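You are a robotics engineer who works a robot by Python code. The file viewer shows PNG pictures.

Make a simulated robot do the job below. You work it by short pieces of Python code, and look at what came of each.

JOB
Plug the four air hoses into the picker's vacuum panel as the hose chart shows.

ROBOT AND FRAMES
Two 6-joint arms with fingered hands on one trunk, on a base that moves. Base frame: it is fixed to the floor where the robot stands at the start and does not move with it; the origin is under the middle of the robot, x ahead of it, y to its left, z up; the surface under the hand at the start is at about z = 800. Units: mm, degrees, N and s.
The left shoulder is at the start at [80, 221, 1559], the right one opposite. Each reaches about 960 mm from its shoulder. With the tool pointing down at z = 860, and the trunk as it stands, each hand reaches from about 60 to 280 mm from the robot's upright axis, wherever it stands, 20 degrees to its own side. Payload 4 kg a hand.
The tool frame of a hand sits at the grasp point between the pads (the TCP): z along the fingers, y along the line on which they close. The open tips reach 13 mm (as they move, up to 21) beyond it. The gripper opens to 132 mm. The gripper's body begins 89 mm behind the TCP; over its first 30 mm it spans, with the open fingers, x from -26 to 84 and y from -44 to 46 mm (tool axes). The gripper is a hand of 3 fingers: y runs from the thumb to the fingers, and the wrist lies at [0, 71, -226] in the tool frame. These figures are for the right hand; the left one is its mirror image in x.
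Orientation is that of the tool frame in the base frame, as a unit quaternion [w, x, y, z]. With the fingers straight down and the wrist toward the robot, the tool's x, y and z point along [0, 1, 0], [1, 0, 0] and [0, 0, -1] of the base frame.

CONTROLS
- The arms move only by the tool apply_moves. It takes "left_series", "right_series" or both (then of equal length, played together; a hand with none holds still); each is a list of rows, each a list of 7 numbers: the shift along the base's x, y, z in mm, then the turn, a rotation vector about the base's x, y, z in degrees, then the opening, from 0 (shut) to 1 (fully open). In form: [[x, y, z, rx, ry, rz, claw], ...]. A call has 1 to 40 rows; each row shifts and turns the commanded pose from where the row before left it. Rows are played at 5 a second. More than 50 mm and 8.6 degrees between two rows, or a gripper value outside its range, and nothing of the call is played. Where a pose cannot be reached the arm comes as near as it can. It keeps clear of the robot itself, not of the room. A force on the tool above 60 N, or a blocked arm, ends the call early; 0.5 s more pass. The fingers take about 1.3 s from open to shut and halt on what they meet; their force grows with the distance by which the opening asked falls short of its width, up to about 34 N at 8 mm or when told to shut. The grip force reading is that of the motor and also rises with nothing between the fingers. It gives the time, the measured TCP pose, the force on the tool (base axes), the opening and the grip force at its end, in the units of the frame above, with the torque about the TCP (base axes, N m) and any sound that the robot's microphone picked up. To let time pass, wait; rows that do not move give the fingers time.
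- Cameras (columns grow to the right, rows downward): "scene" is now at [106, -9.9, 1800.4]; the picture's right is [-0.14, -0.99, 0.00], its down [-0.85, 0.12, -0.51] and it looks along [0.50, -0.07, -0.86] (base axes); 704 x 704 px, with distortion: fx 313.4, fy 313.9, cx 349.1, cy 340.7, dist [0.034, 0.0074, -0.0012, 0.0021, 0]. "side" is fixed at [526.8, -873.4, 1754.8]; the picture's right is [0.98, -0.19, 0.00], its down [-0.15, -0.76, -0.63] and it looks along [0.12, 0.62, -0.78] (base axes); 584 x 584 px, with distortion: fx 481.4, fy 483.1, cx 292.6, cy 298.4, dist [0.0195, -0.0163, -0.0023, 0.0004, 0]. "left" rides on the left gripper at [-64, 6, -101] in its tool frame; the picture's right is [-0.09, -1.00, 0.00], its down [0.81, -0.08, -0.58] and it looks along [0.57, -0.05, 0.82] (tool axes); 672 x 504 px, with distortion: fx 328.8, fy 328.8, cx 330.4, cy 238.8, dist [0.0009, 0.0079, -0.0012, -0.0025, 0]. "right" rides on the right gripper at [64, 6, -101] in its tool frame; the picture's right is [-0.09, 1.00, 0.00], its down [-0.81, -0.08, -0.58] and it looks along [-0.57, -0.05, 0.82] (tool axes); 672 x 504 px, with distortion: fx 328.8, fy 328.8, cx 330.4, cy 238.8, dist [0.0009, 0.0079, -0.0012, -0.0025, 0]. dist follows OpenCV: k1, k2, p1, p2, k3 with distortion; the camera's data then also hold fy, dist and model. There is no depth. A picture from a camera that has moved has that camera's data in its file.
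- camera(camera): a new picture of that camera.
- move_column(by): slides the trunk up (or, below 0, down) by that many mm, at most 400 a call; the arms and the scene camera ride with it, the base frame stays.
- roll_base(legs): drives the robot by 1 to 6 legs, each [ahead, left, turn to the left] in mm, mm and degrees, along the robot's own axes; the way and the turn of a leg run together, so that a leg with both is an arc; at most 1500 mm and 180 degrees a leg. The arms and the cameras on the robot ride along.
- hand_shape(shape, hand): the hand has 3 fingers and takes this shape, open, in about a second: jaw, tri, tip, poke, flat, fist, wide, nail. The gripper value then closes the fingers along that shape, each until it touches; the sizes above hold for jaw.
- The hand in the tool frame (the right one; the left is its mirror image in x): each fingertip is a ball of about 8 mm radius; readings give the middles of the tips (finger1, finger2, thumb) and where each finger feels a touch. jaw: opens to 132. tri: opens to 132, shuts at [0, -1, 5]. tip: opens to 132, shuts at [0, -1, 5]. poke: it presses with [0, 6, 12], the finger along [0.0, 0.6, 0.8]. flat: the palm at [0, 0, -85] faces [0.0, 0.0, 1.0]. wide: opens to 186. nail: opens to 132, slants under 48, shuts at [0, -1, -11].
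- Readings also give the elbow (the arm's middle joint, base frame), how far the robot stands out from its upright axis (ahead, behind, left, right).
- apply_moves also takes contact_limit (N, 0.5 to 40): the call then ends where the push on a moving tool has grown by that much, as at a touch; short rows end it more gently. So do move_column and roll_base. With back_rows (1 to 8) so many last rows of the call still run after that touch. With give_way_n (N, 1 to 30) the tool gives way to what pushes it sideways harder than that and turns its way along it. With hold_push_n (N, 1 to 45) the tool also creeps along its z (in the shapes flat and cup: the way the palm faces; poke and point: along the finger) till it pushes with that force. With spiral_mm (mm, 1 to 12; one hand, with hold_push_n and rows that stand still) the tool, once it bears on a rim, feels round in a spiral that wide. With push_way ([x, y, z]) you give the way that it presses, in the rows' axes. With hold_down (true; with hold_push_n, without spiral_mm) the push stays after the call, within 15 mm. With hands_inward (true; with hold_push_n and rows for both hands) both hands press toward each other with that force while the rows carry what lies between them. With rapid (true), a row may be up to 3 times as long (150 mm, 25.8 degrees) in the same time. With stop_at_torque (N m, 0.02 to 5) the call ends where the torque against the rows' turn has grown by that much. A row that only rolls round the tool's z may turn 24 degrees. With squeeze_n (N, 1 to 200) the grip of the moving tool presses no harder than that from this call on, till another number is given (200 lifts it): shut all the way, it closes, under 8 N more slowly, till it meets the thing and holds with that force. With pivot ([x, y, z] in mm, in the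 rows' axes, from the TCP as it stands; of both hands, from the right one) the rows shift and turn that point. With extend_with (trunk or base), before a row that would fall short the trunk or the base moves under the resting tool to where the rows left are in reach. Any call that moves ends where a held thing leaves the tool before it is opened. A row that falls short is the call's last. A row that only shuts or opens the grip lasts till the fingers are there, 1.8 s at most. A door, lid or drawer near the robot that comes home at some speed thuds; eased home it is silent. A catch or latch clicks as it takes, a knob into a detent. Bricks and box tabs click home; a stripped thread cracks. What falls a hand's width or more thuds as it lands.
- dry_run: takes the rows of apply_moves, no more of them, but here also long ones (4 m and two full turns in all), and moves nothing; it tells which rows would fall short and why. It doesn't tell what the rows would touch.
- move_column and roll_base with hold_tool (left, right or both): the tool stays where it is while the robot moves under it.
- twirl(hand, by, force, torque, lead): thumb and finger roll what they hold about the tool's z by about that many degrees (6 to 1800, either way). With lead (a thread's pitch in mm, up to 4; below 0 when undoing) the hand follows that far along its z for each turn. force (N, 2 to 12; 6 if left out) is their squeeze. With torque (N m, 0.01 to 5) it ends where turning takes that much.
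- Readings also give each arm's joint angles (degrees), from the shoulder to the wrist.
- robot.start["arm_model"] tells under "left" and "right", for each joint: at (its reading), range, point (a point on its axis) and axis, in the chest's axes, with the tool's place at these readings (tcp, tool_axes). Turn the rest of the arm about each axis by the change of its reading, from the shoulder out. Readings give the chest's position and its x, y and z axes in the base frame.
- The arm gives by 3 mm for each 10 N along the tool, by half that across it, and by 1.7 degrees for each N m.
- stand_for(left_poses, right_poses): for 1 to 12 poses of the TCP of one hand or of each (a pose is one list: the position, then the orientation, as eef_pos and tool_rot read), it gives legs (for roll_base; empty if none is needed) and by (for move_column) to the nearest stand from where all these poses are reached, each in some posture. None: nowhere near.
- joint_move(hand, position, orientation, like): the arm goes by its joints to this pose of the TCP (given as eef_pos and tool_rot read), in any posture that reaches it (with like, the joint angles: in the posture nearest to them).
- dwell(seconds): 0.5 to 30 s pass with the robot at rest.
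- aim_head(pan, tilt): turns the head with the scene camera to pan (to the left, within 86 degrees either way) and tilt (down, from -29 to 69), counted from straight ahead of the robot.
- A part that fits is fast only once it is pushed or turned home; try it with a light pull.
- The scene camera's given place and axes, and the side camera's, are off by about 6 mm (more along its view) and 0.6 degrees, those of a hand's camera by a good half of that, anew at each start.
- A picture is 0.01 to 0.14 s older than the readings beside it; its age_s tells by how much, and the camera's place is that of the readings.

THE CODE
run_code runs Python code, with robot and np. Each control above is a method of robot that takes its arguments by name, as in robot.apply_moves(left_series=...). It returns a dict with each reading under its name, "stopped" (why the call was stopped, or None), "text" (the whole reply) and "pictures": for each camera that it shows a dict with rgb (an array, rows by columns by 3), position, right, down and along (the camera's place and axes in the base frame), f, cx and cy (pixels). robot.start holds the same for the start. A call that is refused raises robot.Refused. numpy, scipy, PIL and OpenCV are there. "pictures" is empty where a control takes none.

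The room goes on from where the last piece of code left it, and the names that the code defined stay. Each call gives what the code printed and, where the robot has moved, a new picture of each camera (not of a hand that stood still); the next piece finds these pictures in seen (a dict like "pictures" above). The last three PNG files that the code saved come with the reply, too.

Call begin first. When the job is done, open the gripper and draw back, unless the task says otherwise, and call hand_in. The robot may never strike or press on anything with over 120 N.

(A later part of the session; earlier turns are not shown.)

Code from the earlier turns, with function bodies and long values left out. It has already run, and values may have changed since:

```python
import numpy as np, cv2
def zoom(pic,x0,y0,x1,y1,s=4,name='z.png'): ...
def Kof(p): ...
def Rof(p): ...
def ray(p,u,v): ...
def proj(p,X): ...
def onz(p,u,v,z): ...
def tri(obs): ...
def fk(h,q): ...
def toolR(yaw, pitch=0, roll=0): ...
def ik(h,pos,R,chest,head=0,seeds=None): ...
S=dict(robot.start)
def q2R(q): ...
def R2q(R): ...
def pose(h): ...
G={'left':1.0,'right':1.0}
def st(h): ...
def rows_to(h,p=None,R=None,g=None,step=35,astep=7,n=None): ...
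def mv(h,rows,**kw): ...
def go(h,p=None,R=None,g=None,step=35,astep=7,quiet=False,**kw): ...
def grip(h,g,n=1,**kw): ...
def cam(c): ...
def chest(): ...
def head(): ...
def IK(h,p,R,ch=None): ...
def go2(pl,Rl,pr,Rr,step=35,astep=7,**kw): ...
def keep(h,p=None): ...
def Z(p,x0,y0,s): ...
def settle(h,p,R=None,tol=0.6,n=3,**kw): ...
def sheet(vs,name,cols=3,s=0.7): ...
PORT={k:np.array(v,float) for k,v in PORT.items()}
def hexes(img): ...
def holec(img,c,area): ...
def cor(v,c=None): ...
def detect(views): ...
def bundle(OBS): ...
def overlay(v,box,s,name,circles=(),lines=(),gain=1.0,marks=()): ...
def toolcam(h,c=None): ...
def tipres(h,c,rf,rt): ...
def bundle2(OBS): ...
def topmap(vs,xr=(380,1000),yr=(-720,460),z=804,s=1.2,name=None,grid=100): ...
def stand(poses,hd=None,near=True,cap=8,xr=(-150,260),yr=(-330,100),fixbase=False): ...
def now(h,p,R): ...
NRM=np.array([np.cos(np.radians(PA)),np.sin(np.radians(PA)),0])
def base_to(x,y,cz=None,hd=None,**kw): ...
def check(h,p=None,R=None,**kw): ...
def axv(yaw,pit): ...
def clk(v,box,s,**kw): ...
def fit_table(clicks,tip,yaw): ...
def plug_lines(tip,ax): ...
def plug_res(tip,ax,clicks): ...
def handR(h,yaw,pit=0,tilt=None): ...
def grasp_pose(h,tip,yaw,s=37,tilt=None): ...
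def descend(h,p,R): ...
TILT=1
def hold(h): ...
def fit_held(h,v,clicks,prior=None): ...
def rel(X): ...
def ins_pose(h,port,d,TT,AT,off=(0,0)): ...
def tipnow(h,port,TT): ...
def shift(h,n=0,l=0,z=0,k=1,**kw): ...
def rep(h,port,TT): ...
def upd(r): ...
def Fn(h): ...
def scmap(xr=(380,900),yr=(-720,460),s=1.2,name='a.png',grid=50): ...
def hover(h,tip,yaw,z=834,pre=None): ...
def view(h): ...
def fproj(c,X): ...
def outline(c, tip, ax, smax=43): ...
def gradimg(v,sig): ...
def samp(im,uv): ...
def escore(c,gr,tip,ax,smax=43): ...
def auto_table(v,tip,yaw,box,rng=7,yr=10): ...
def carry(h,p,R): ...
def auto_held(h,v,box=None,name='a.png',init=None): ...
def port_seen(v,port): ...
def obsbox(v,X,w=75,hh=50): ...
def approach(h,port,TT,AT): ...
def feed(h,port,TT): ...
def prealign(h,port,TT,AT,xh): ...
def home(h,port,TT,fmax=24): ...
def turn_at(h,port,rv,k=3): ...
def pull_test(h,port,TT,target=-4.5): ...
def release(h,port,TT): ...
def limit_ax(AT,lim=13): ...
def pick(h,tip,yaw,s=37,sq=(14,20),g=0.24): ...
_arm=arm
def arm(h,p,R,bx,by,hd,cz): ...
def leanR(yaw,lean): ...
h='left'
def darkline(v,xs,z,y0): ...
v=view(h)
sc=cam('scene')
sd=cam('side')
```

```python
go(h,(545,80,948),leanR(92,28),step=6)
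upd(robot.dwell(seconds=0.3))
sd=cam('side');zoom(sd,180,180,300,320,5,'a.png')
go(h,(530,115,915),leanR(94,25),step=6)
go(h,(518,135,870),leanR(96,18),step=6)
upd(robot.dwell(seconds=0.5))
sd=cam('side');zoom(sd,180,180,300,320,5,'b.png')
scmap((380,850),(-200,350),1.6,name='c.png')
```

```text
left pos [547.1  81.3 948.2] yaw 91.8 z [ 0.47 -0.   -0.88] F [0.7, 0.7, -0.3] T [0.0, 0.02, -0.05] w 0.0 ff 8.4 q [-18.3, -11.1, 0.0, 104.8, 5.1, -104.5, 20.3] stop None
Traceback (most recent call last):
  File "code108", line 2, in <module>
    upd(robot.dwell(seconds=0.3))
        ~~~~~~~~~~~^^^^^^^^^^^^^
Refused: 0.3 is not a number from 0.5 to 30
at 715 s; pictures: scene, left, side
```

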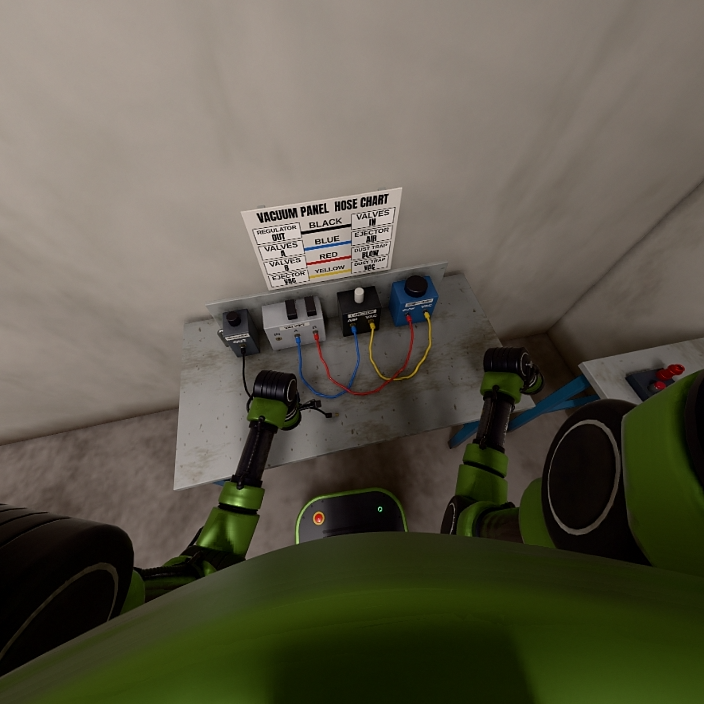

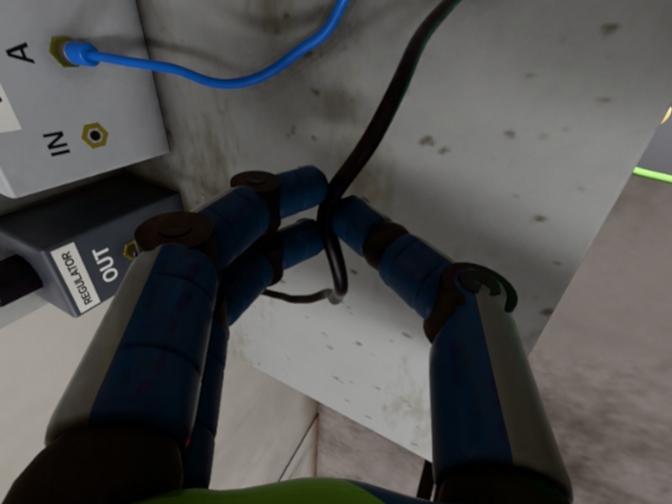

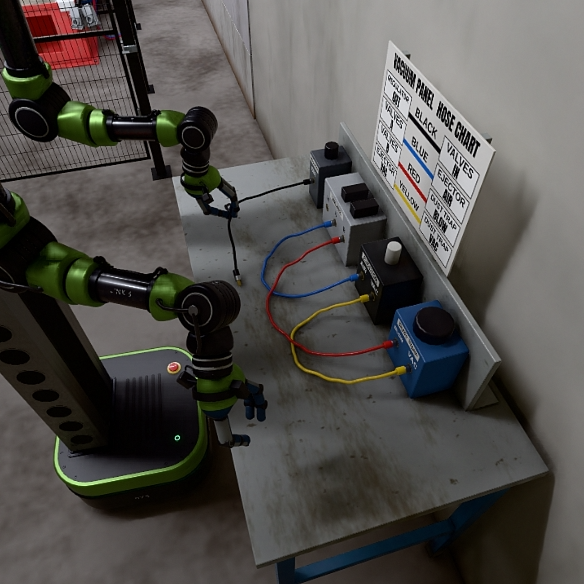

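```python
go(h,(535,108,915),leanR(94,25),step=6)
upd(robot.dwell(seconds=0.5))
sd=cam('side');zoom(sd,180,180,300,320,5,'a.png')
go(h,(524,130,870),leanR(96,18),step=6)
upd(robot.dwell(seconds=0.5))
sd=cam('side');zoom(sd,180,180,300,320,5,'b.png')
scmap((380,850),(-200,350),1.6,name='c.png')
```

```text
left pos [535.6 107.1 916.4] yaw 93.9 z [ 0.42  0.   -0.91] F [0.7, 0.2, -0.1] T [-0.02, 0.0, 0.03] w 0.0 ff 7.6 q [-13.2, -11.6, 0.0, 100.1, 6.0, -102.3, 16.9] stop None
left pos [523.8 128.5 869.4] yaw 95.5 z [ 0.31 -0.   -0.95] F [-0.2, 0.0, -0.2] T [-0.03, -0.01, 0.02] w 0.0 ff 7.6 q [-8.1, -8.5, 0.0, 89.7, 6.8, -102.3, 12.9] stop None
at 720 s; pictures: scene, left, side, a.png, b.png, c.png
```

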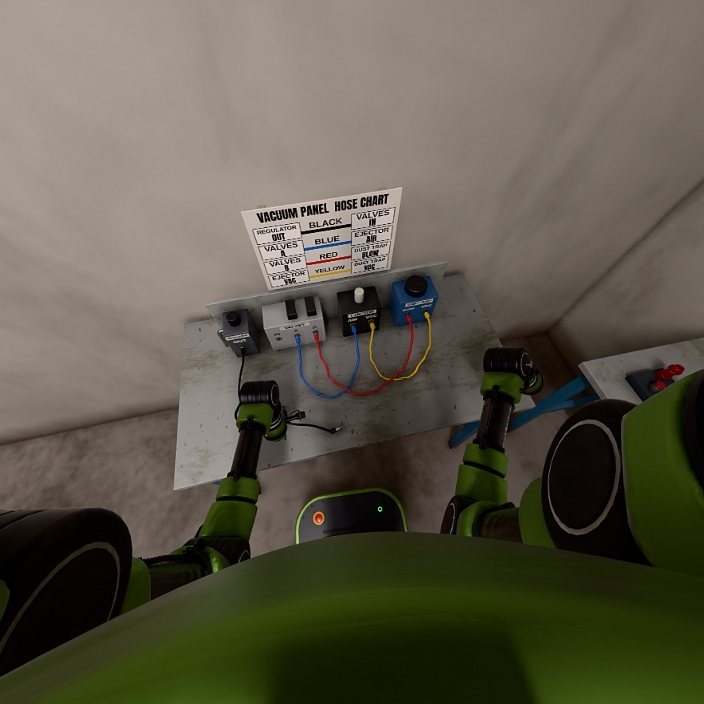

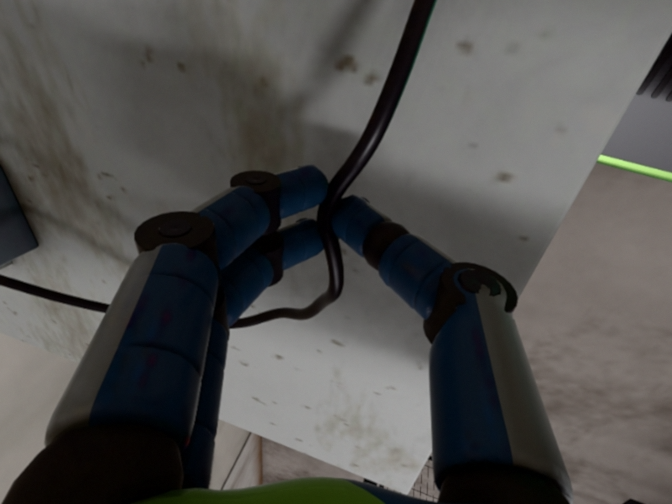

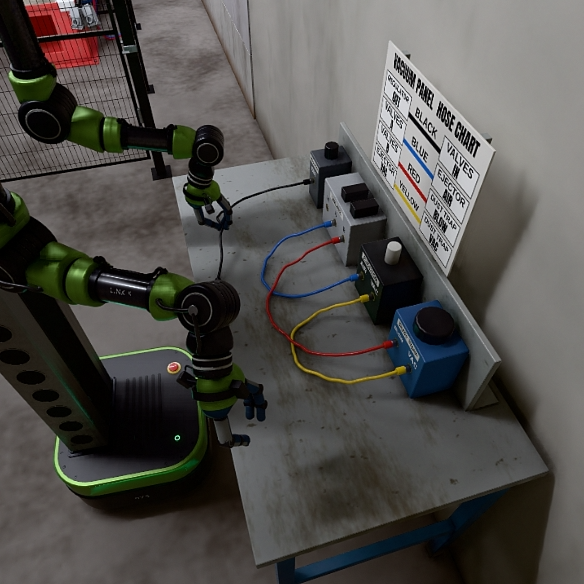

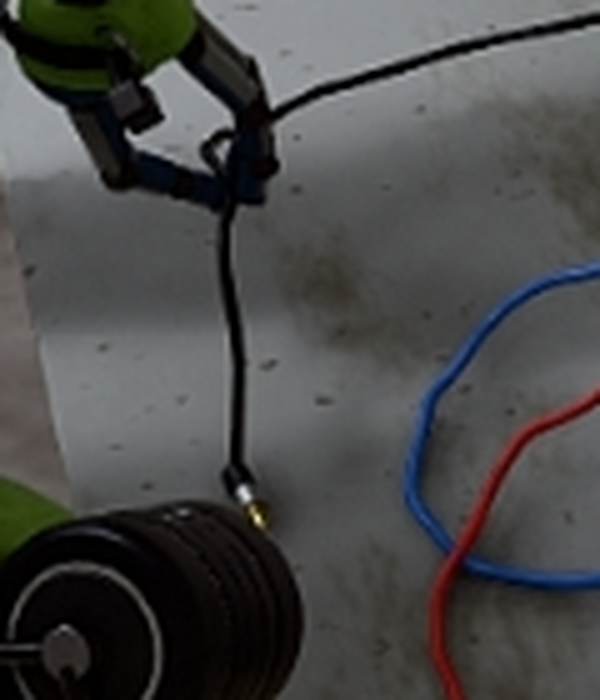

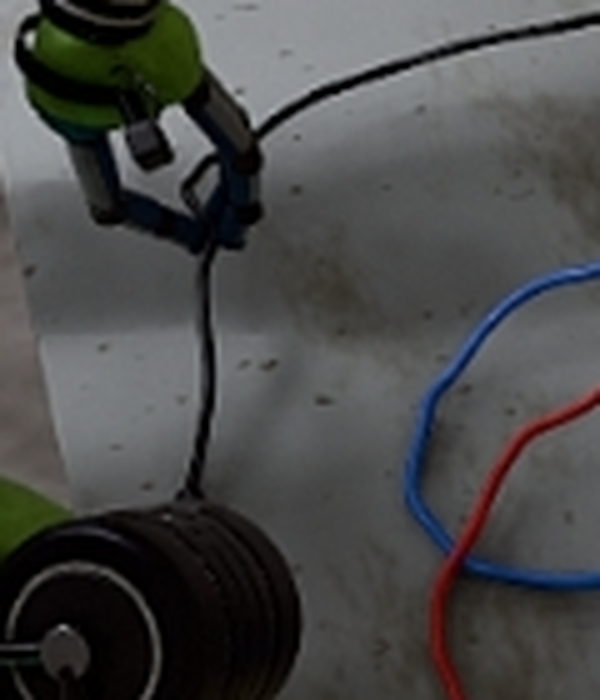

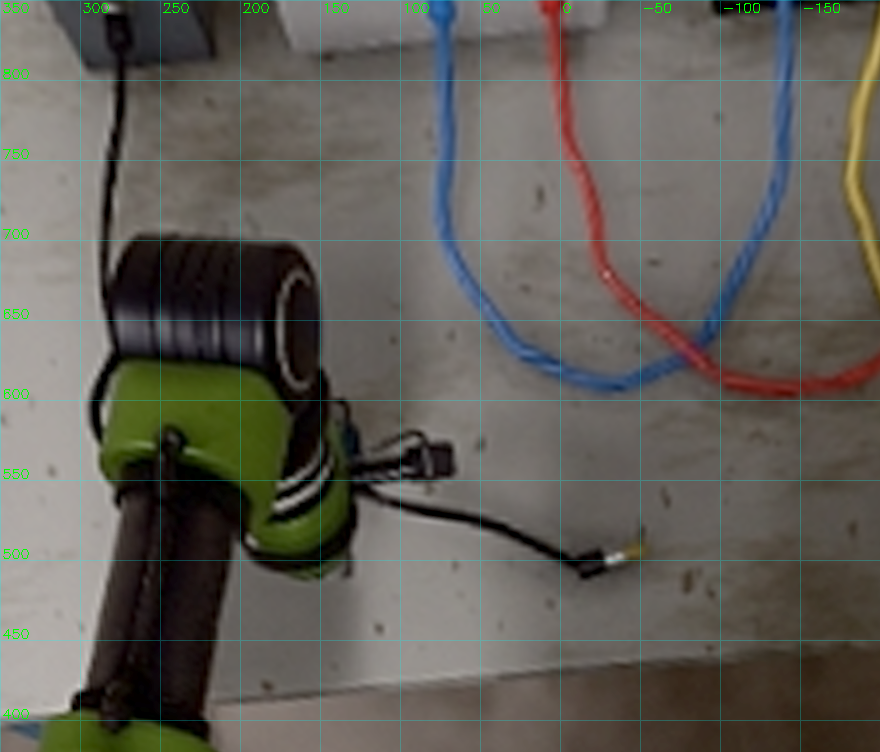

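```python
go(h,(535,132,835),leanR(96,10),step=6)
R=leanR(94,7);print(now(h,(538,130,817),R))
go(h,(538,130,816.5),R,step=5,contact_limit=3);hold(h)
upd(robot.dwell(seconds=0.5))
scmap((380,850),(-200,350),1.6,name='a.png')
for g in (0.06,0.12,0.2):
    G[h]=g;mv(h,[[0,0,0,0,0,0,g]]*3,squeeze_n=8)
upd(robot.dwell(seconds=1.5));st(h)
scmap((380,850),(-200,350),1.6,name='b.png')
```

```text
left pos [535.9 134.4 834.4] yaw 95.7 z [ 0.18 -0.   -0.98] F [-0.6, 0.4, 0.9] T [0.03, -0.01, -0.04] w 0.0 ff 8.3 q [-6.3, 0.1, 0.0, 74.3, 6.9, -103.3, 11.1] stop None
[ 13.  -7.   5.  65. 102.]
left pos [538.1 129.  817.6] yaw 94.3 z [ 0.12 -0.   -0.99] F [-0.4, 0.1, 1.8] T [0.0, 0.03, -0.03] w 0.0 ff 8.4 q [-7.1, 4.4, 0.0, 65.8, 6.7, -102.7, 10.2] stop None
w 0.0 ff 8.4 tips [[-12.0, 9.1, 6.1], [12.4, 7.8, 5.8], [-0.2, -10.0, 5.1]] touch [None, None, [5.1, -10.9, 16.1]] stop None
left pos [537.5 129.  816.1] yaw 94.3 z [ 0.11 -0.   -0.99] F [-1.0, 0.2, 5.2] T [0.0, 0.14, 0.02] w 26.1 ff 0.1 q [-7.1, 4.5, 0.0, 65.6, 6.8, -103.0, 10.3] stop None
at 730 s; pictures: scene, left, side, a.png, b.png
```

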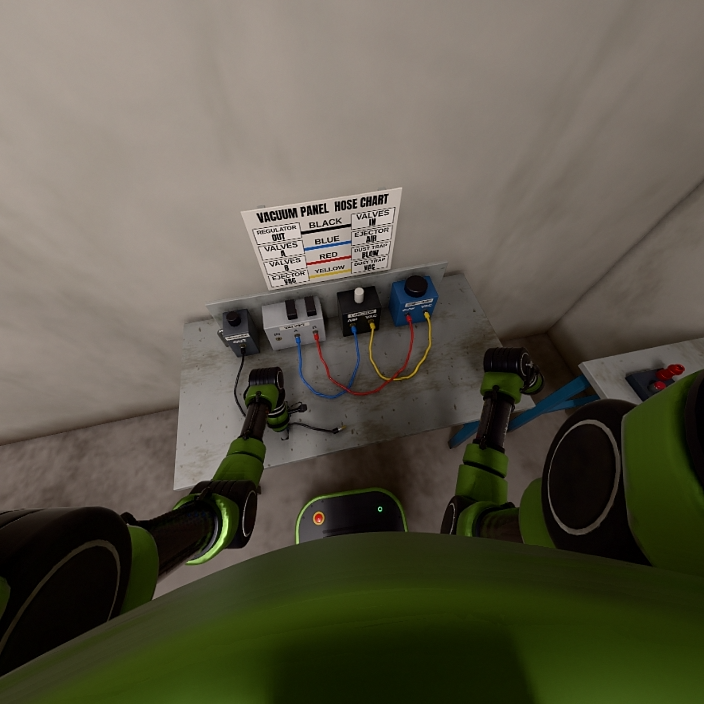

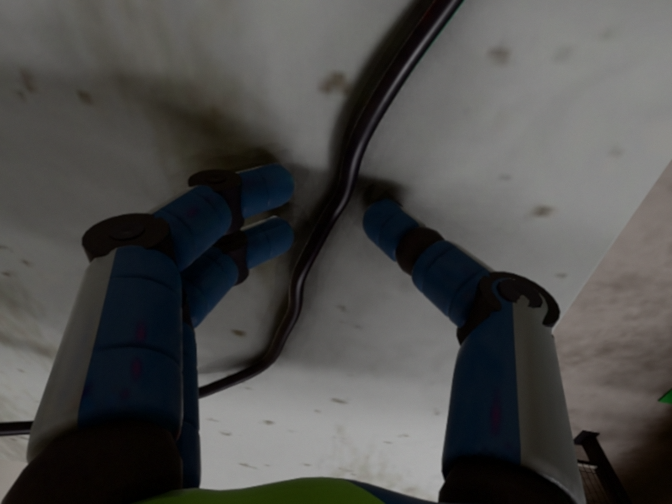

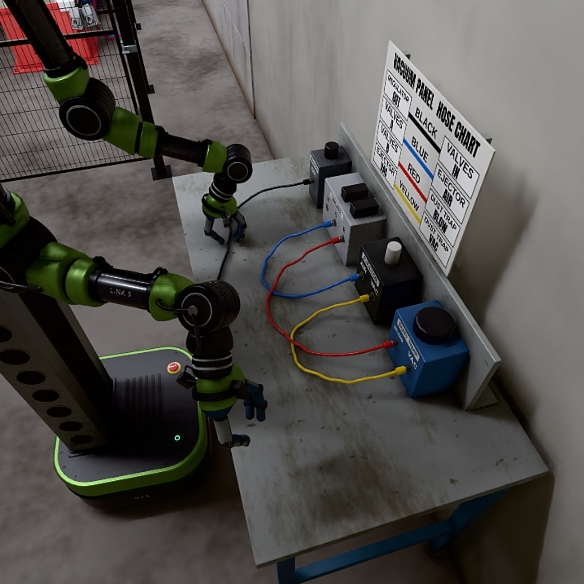

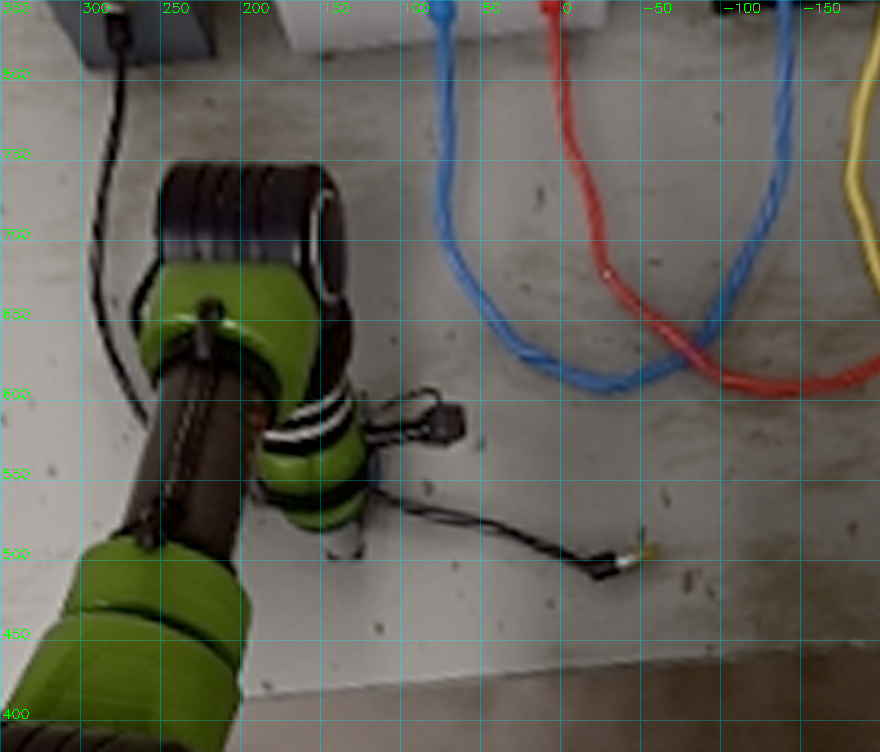

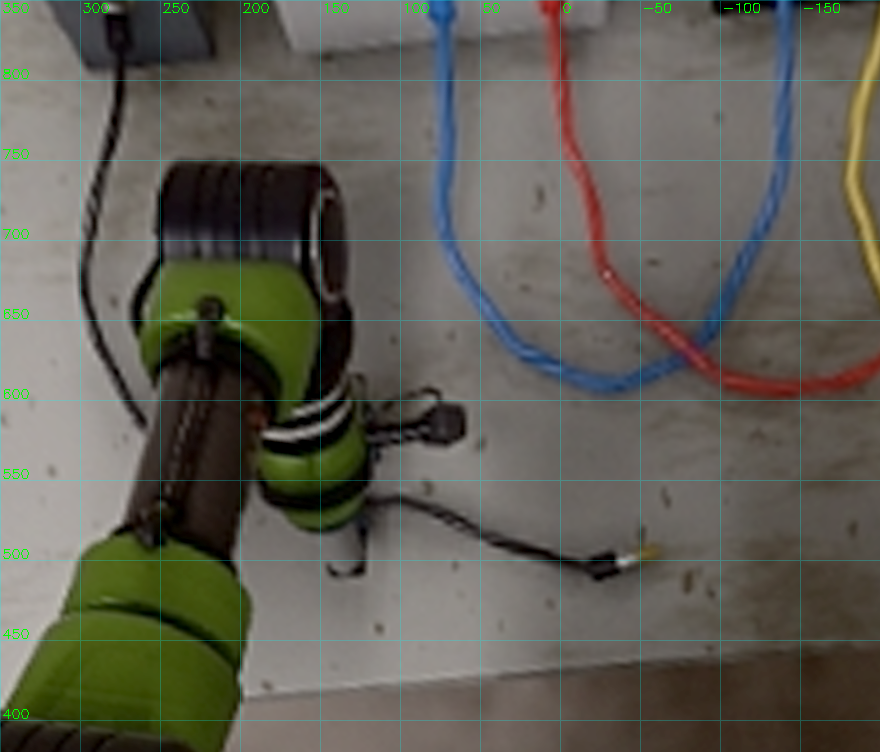

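```python
go(h,(538,130,860),leanR(92,12),step=10)
if check(h,(560,380,970),leanR(60,25)): go(h,(560,380,970),leanR(60,25))
scmap((380,850),(-200,350),1.6,name='a.png')
h='right';port='IN'
tip=np.array([506,-62,808.]);yaw=-72
pg,Rg=grasp_pose(h,tip,yaw,s=37.4);print(TILT,pg)
pi=PORT[port]-20*NRM+[0,0,6];Ri=toolR(190,-2)
for yr in [(-330,0),(-330,50)]:
    stand([(h,pg,Rg),(h,pg+[0,0,20],Rg)],xr=(-100,240),yr=yr)
    stand([(h,pi,Ri),(h,pi-60*NRM,Ri),(h,pi,toolR(184,-2)),(h,pi,toolR(197,-2))],xr=(-100,240),yr=yr)
    stand([(h,pg,Rg),(h,pg+[0,0,20],Rg),(h,pi,Ri),(h,pi-60*NRM,Ri)],xr=(-100,240),yr=yr)
```

```text
left pos [539.3 130.  859.6] yaw 91.7 z [ 0.21 -0.   -0.98] F [0.6, -0.4, 0.1] T [0.0, -0.01, 0.0] w 26.2 ff 0.1 q [-8.1, -1.9, 0.0, 81.1, 4.9, -106.5, 9.6] stop None
every row is in reach
left pos [560.5 380.8 971.4] yaw 62.3 z [ 0.42  0.   -0.91] F [-0.3, 0.0, 1.2] T [0.0, 0.01, 0.0] w 26.2 ff 0.0 q [27.6, -4.5, 0.0, 101.8, -21.8, -97.2, -56.5] stop None
1 [494.42 -26.36 815.  ]
stand 130.0 -40.0 0.3 1580.0 margin 10.0 [[11.0, 36.0, 18.0, 43.0, 100.0], [10.0, 36.0, 15.0, 51.0, 105.0]]
stand 240.0 0.0 0.3 1440.0 margin 3.0 [[6.0, 42.0, 46.0, 34.0, 100.0], [4.0, 46.0, 33.0, 57.0, 111.0], [3.0, 42.0, 49.0, 28.0, 101.0], [9.0, 43.0, 43.0, 39.0, 98.0]]
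stand 240.0 0.0 0.3 1460.0 margin -13.3 [[-10.0, 42.0, -8.0, 97.0, 125.0], [-13.0, 42.0, -8.0, 101.0, 128.0], [0.0, 42.0, 50.0, 23.0, 94.0], [8.0, 46.0, 34.0, 52.0, 107.0]]
stand 130.0 -40.0 0.3 1580.0 margin 10.0 [[11.0, 36.0, 18.0, 43.0, 100.0], [10.0, 36.0, 15.0, 51.0, 105.0]]
stand 240.0 50.0 0.3 1470.0 margin 7.3 [[11.0, 39.0, 38.0, 43.0, 99.0], [7.0, 42.0, 26.0, 62.0, 108.0], [9.0, 38.0, 40.0, 40.0, 101.0], [13.0, 39.0, 36.0, 47.0, 97.0]]
stand 240.0 50.0 0.3 1510.0 margin -6.7 [[-3.0, 35.0, -11.0, 92.0, 118.0], [-7.0, 35.0, -12.0, 96.0, 122.0], [2.0, 39.0, 44.0, 25.0, 89.0], [14.0, 42.0, 28.0, 53.0, 101.0]]
at 734 s; pictures: scene, left, side, a.png
```

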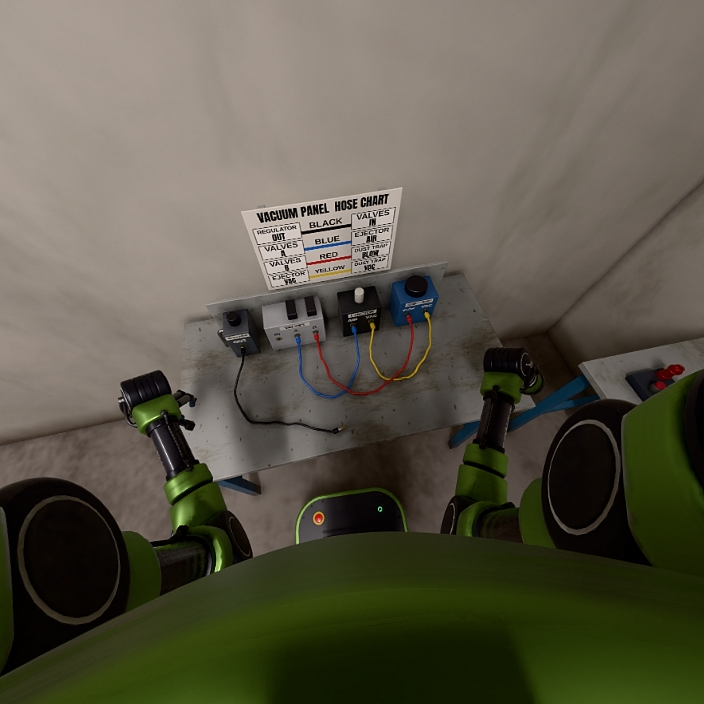

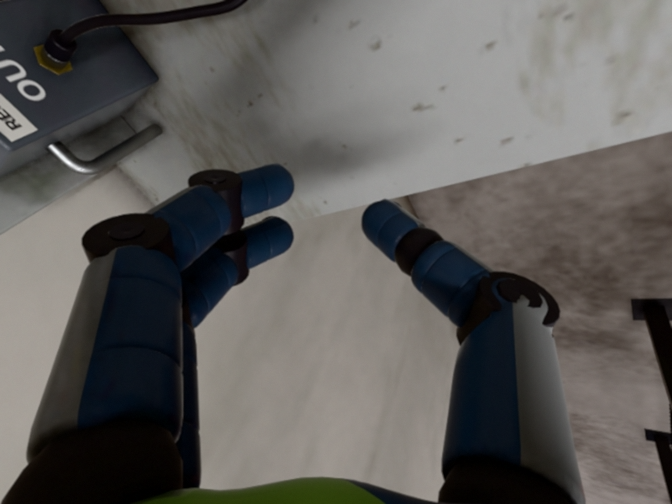

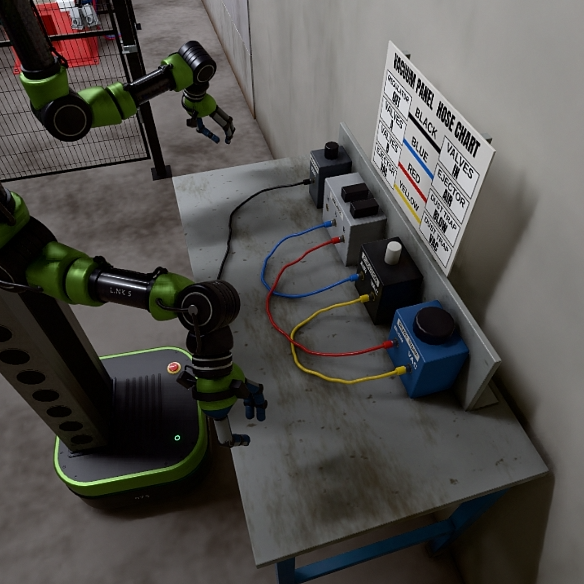

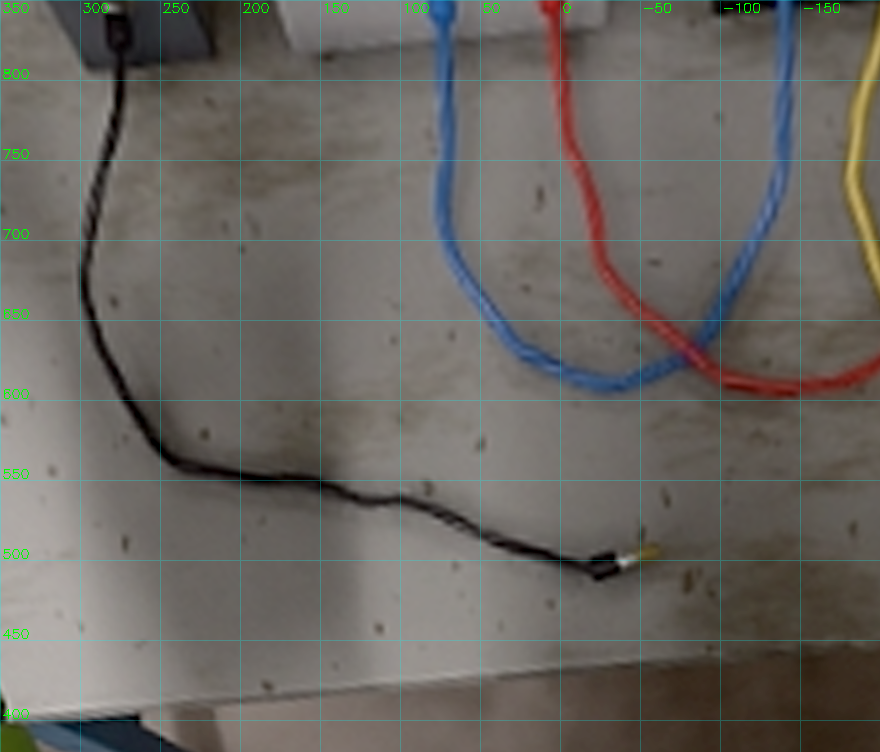

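```python
upd(robot.move_column(by=6))
G[h]=0.28
p,R=(500,-150,890),leanR(125,15);print(now(h,p,R))
if check(h,p,R): go(h,p,R)
r=hover(h,(506,-62),-72)
if r:
    v,bx=r;tip,yaw=auto_table(v,np.array([506,-62,808.]),-72,bx)
```

```text
[  6.  28.  -7.  90. 109.]
every row is in reach
right pos [ 496.2 -150.5  893.8] yaw 124.1 z [ 0.26 -0.01 -0.97] F [0.6, -0.4, -0.2] T [0.0, 0.0, 0.01] w 37.5 ff 0.1 q [-28.4, -8.1, 0.0, 91.8, -11.0, -110.9, -4.5] stop None
every row is in reach
every row is in reach
right pos [494.8 -28.9 833.3] yaw 108.0 z [ 0.   -0.01 -1.  ] F [0.2, 0.2, 0.5] T [0.01, 0.0, 0.0] w 37.5 ff 0.1 q [-36.1, 14.6, 0.0, 53.0, 11.9, -106.0, 18.1] stop None
plug [505.21 -64.25 -73.91] score 1.09008154073783
at 742 s; pictures: scene, right, left, side, a.png
```

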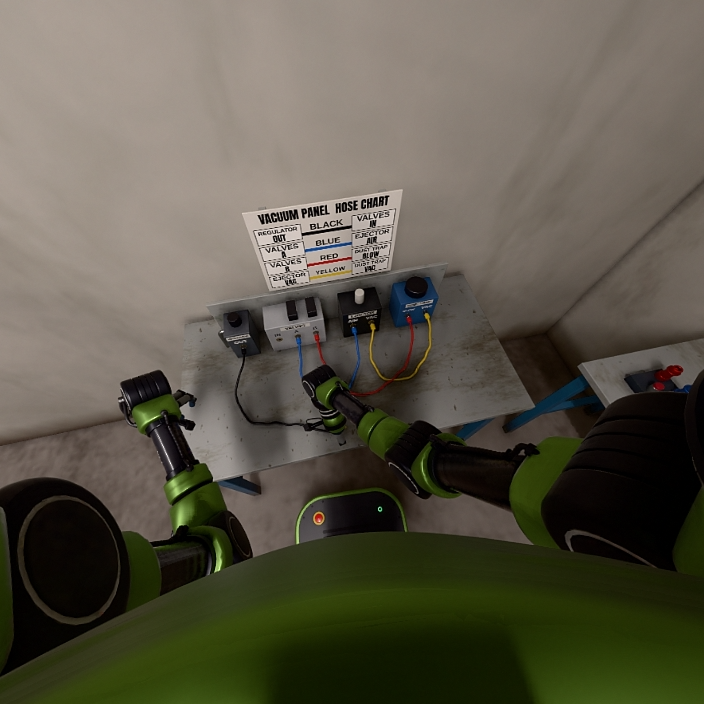

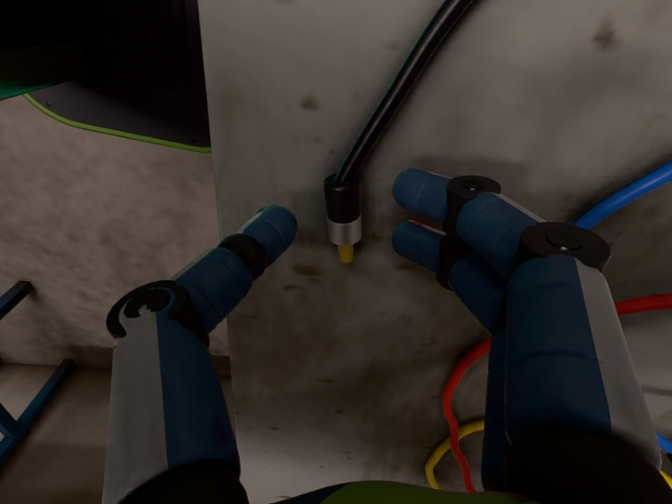

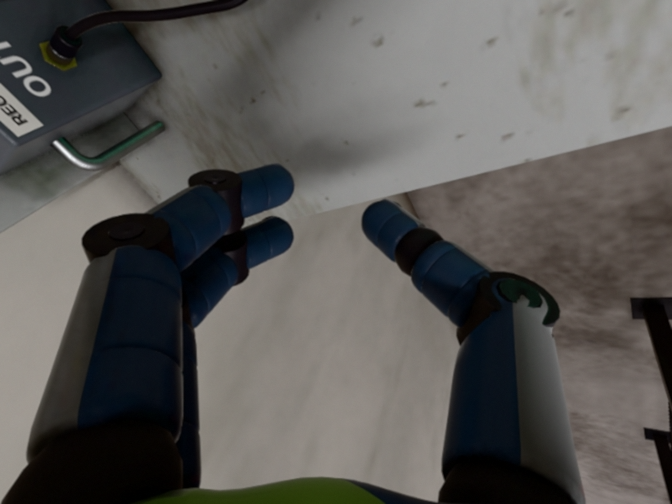

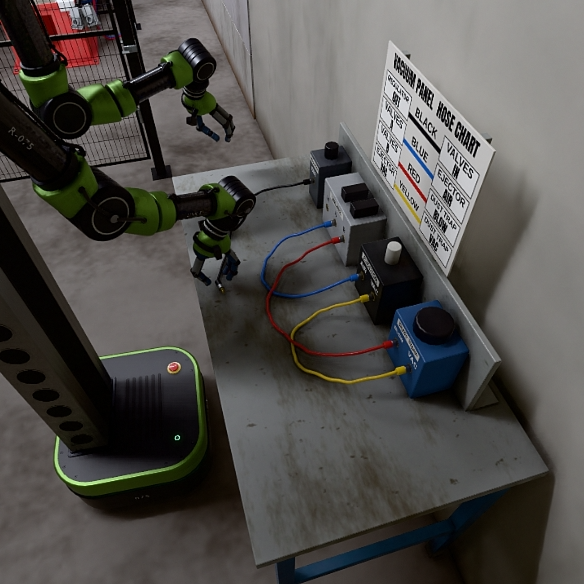

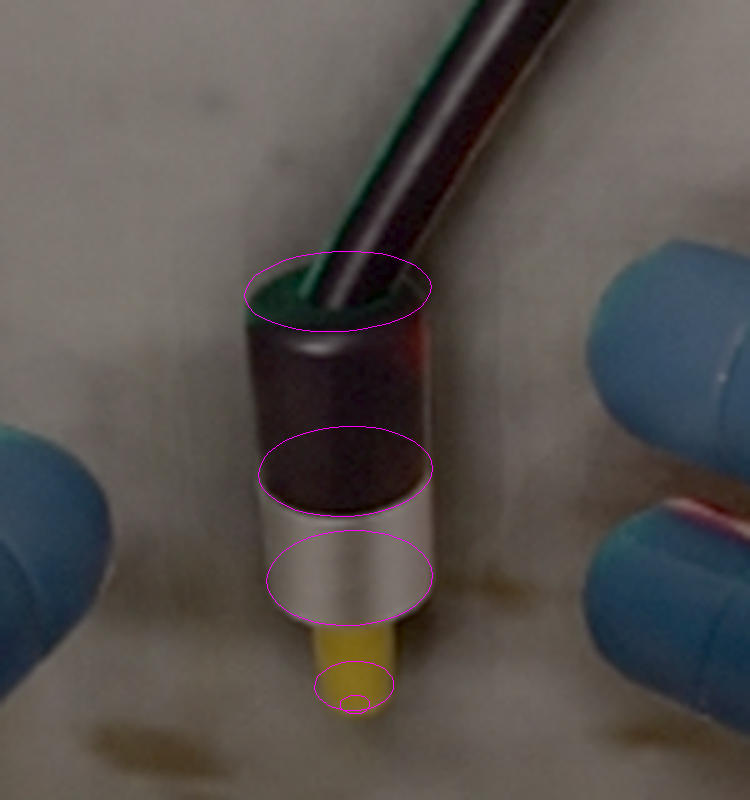

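```python
res=pick(h,tip,yaw,s=37.4,g=0.24)
if res: TT,AT,xh=res
```

```text
plug [505.36 -64.29 -73.54] score 1.0692558375247068
right pos [493.2 -28.3 814.6] yaw 106.1 z [ 0.   -0.02 -1.  ] F [-0.2, -1.7, 5.1] T [0.04, 0.04, -0.02] w 32.1 ff 0.1 q [-36.1, 17.1, 0.0, 45.7, 12.3, -101.1, 19.0] stop None
plug [503.99 -64.16 -73.69] score 0.9801170036199444
err [ 0.03  0.29 -0.  ]
right pos [494.8 -28.1 815. ] yaw 106.1 z [ 0.   -0.02 -1.  ] F [-0.5, 0.3, 4.9] T [0.05, -0.01, 0.04] w 10.3 ff 9.2 q [-36.1, 17.2, 0.0, 45.6, 12.3, -101.0, 19.0] stop None
w 10.3 ff 9.2 tips [[12.3, 12.0, 4.5], [-11.6, 11.8, 5.0], [0.2, -13.9, 3.5]] touch [[10.9, 10.1, 9.4], [-9.3, 7.1, 6.9], [-0.8, -9.0, 6.9]] stop None
w 9.4 ff 6.8 tips [[12.0, 13.6, 5.1], [-12.2, 13.1, 5.8], [0.2, -13.9, 3.5]] touch [[6.0, 8.5, 5.1], [-10.4, 7.3, 6.2], [-0.7, -8.0, 6.1]] stop None
right pos [494.1 -27.4 826.2] yaw 106.5 z [ 0.01 -0.02 -1.  ] F [-0.5, 0.3, -0.3] T [-0.03, 0.01, 0.02] w 9.0 ff 13.7 q [-36.1, 15.6, 0.0, 50.1, 12.4, -103.8, 19.2] stop None
w 9.0 ff 13.7 tips [[12.0, 12.2, 4.5], [-12.5, 12.1, 4.7], [0.2, -13.0, 4.5]] touch [[6.4, 9.3, 4.8], [-10.9, 7.0, 6.7], [-0.9, -7.0, 5.6]] stop None
held [ 37.67  -5.82   7.87 -10.47   1.97] mid [-1.31  0.9   6.61] score 0.9790239494700442 [np.float64(0.979), np.float64(0.972), np.float64(0.974), np.float64(0.979), np.float64(0.979)]
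at 752 s; pictures: scene, right, side, a.png, b.png
```

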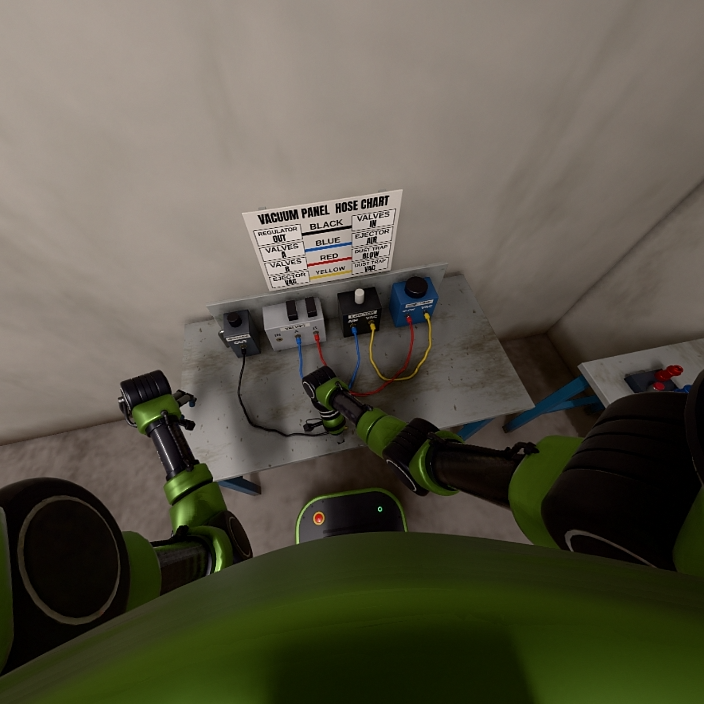

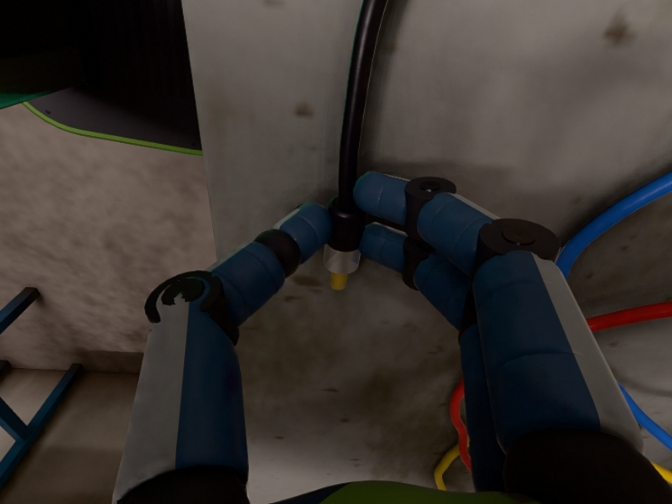

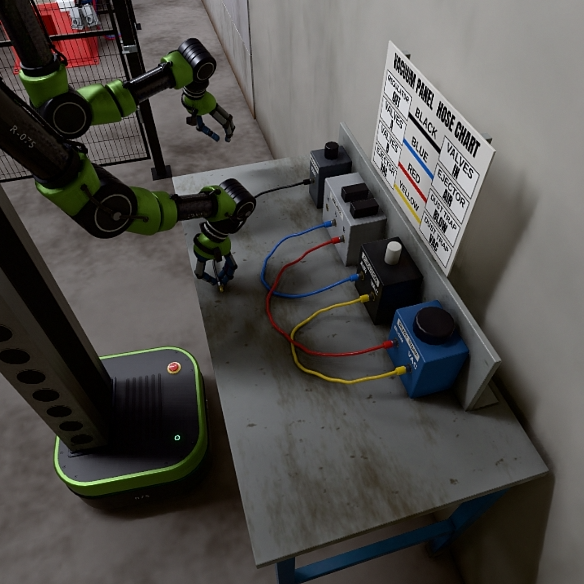

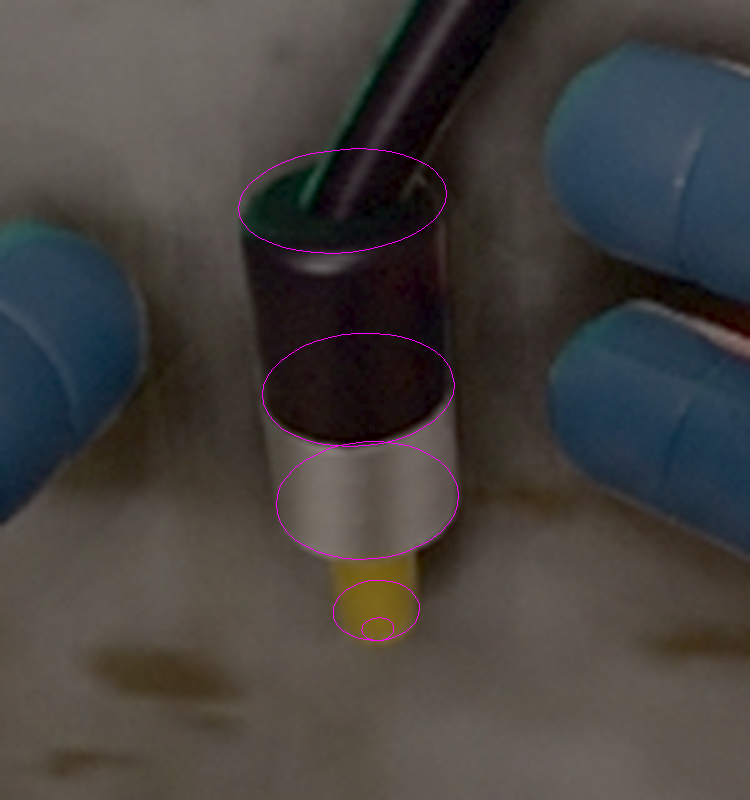

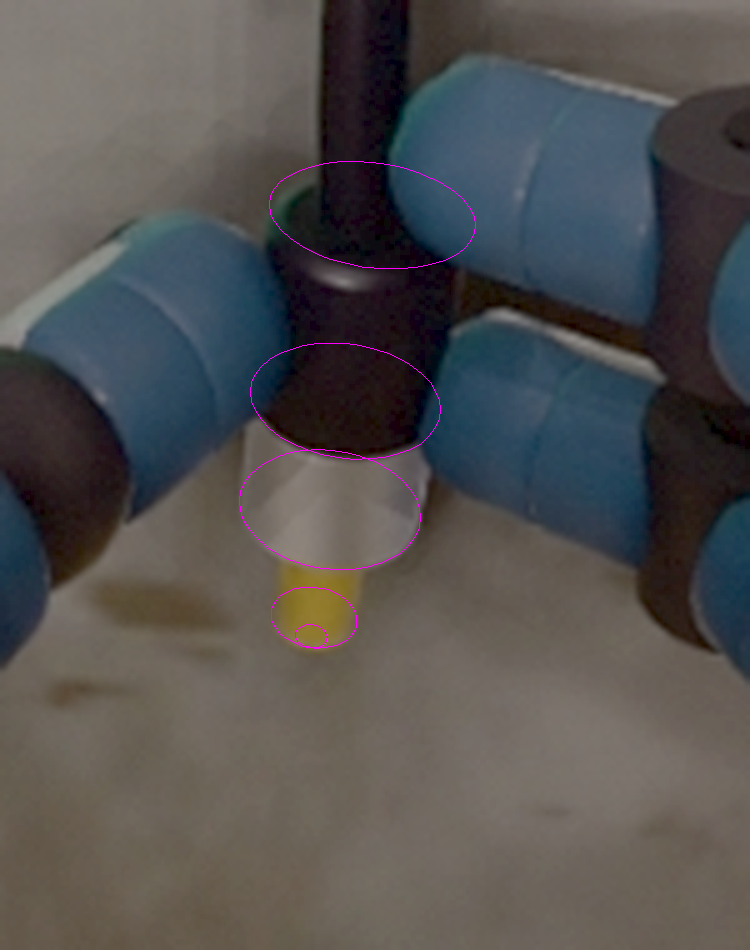

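```python
p,R=(500,380,1060),leanR(60,45);print(now('left',p,R))
if check('left',p,R): go('left',p,R)
carry(h,(520,0,858),toolR(130,-6))
print(now(h,(560,50,880),toolR(160,-8)),now(h,(580,60,880),toolR(170,-8)))
pi=PORT[port]-20*NRM+[0,0,6]
P=[(h,pi,toolR(190,-2)),(h,pi-60*NRM,toolR(190,-2)),(h,pi,toolR(186,-2)),(h,pi,toolR(197,-2))]
stand(P,xr=(-100,240),yr=(-330,50))
```

```text
[ 15.  43. -21. 125.  85.]
every row is in reach
left pos [ 501.2  377.1 1060.1] yaw 67.9 z [ 0.71  0.01 -0.7 ] F [-0.2, 0.5, 0.3] T [0.02, 0.03, -0.01] w 26.4 ff 0.0 q [42.1, -21.7, 0.0, 126.1, -8.1, -84.8, -65.5] stop None
[  7.  43.  22.  46. 108.]
every row is in reach
right pos [521.4  -0.6 859.6] yaw 129.6 z [ 0.07 -0.08 -0.99] F [0.4, 0.7, -0.1] T [-0.02, 0.04, 0.0] w 9.0 ff 13.8 q [-42.7, 20.9, 0.0, 48.2, -2.6, -109.3, 5.7] stop None
w 9.0 ff 13.8 tips [[12.0, 12.2, 4.5], [-12.5, 12.1, 4.7], [0.2, -13.0, 4.5]] touch [[5.5, 9.9, 5.3], [-10.9, 6.7, 5.9], [-0.7, -7.5, 7.1]] stop None
[  7.  48.  31.  36. 102.] [ 3. 48. 34. 29. 95.]
stand 240.0 50.0 0.3 1480.0 margin 7.6 [[9.0, 39.0, 39.0, 40.0, 97.0], [9.0, 42.0, 27.0, 60.0, 106.0], [8.0, 39.0, 40.0, 37.0, 98.0], [11.0, 39.0, 36.0, 44.0, 95.0]]
at 756 s; pictures: scene, right, left, side
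```

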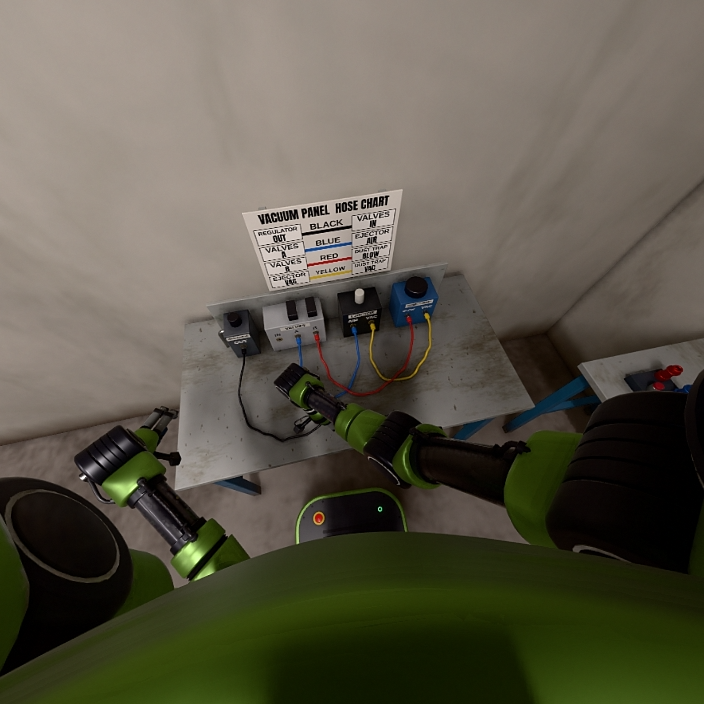

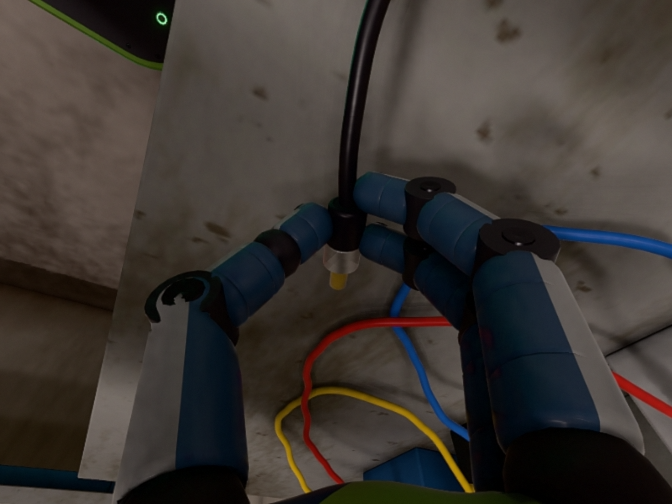

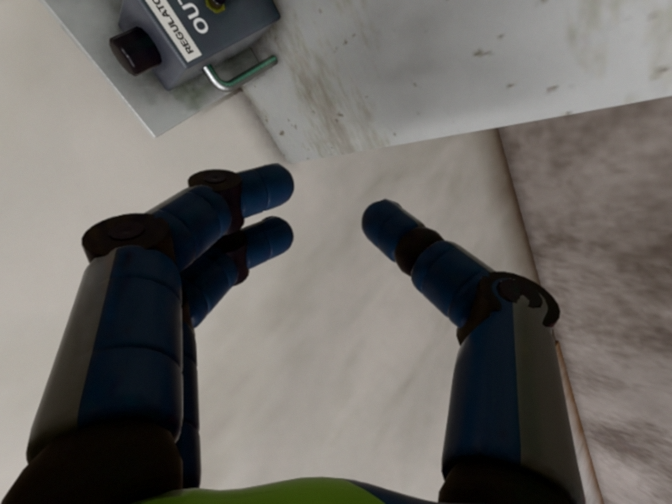

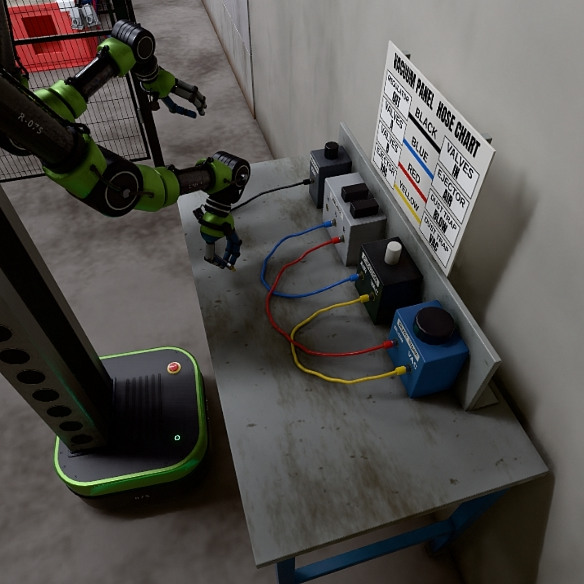

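```python
carry(h,(560,42,885),toolR(162,-9))
base_to(237,40);hold(h);st(h)
if not S['stopped']:
    print([(z,_arm(h,*pose(h),237,40,0.3,z)[4].round()) for z in (1560,1520,1480)])
    carry(h,(680,128,885),toolR(178,-10))
    print([(z,_arm(h,*pose(h),237,40,0.3,z)[4].round()) for z in (1560,1520,1480)])
```

```text
[ 10.  48.  27.  43. 104.]
every row is in reach
right pos [558.3  43.1 882.4] yaw 162.1 z [ 0.15 -0.05 -0.99] F [-0.2, 0.3, -0.1] T [0.03, 0.01, 0.01] w 9.0 ff 14.0 q [-48.3, 26.0, 0.0, 44.3, -22.0, -104.9, -19.1] stop None
w 9.0 ff 14.0 tips [[12.0, 12.2, 4.5], [-12.5, 12.1, 4.7], [0.2, -13.0, 4.5]] touch [[5.9, 9.9, 4.7], [-10.9, 6.8, 5.8], [-0.1, -6.7, 6.1]] stop None
base [232.7, 41.7, 0.4] [233.9, 39.8, 1578.1] None
w 8.9 ff 14.2 tips [[12.0, 12.2, 4.5], [-12.5, 12.1, 4.7], [0.2, -13.0, 4.5]] touch [[6.6, 10.4, 4.3], [-10.6, 7.6, 6.1], [-1.1, -6.7, 5.7]] stop None
right pos [660.4 123.1 882.6] yaw 162.0 z [ 0.15 -0.05 -0.99] F [0.0, 0.1, 0.0] T [0.03, 0.01, 0.0] w 8.9 ff 14.2 q [-48.4, 26.0, 0.0, 44.3, -22.0, -104.8, -19.0] stop None
[(1560, np.float64(108.0)), (1520, np.float64(116.0)), (1480, np.float64(123.0))]
[12. 48. 25. 46. 98.]
every row is in reach
right pos [679.  129.  884.7] yaw 177.7 z [ 0.17 -0.01 -0.98] F [-0.3, -0.5, 0.7] T [0.0, 0.0, 0.0] w 8.9 ff 13.6 q [-49.0, 24.5, 0.0, 47.1, -30.8, -99.4, -32.2] stop None
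w 8.9 ff 13.6 tips [[12.0, 12.2, 4.5], [-12.5, 12.1, 4.7], [0.2, -13.0, 4.5]] touch [[5.7, 10.2, 4.8], [-11.2, 6.7, 6.0], [-0.5, -7.3, 5.2]] stop None
[(1560, np.float64(102.0)), (1520, np.float64(109.0)), (1480, np.float64(116.0))]
at 762 s; pictures: scene, right, left, side
```

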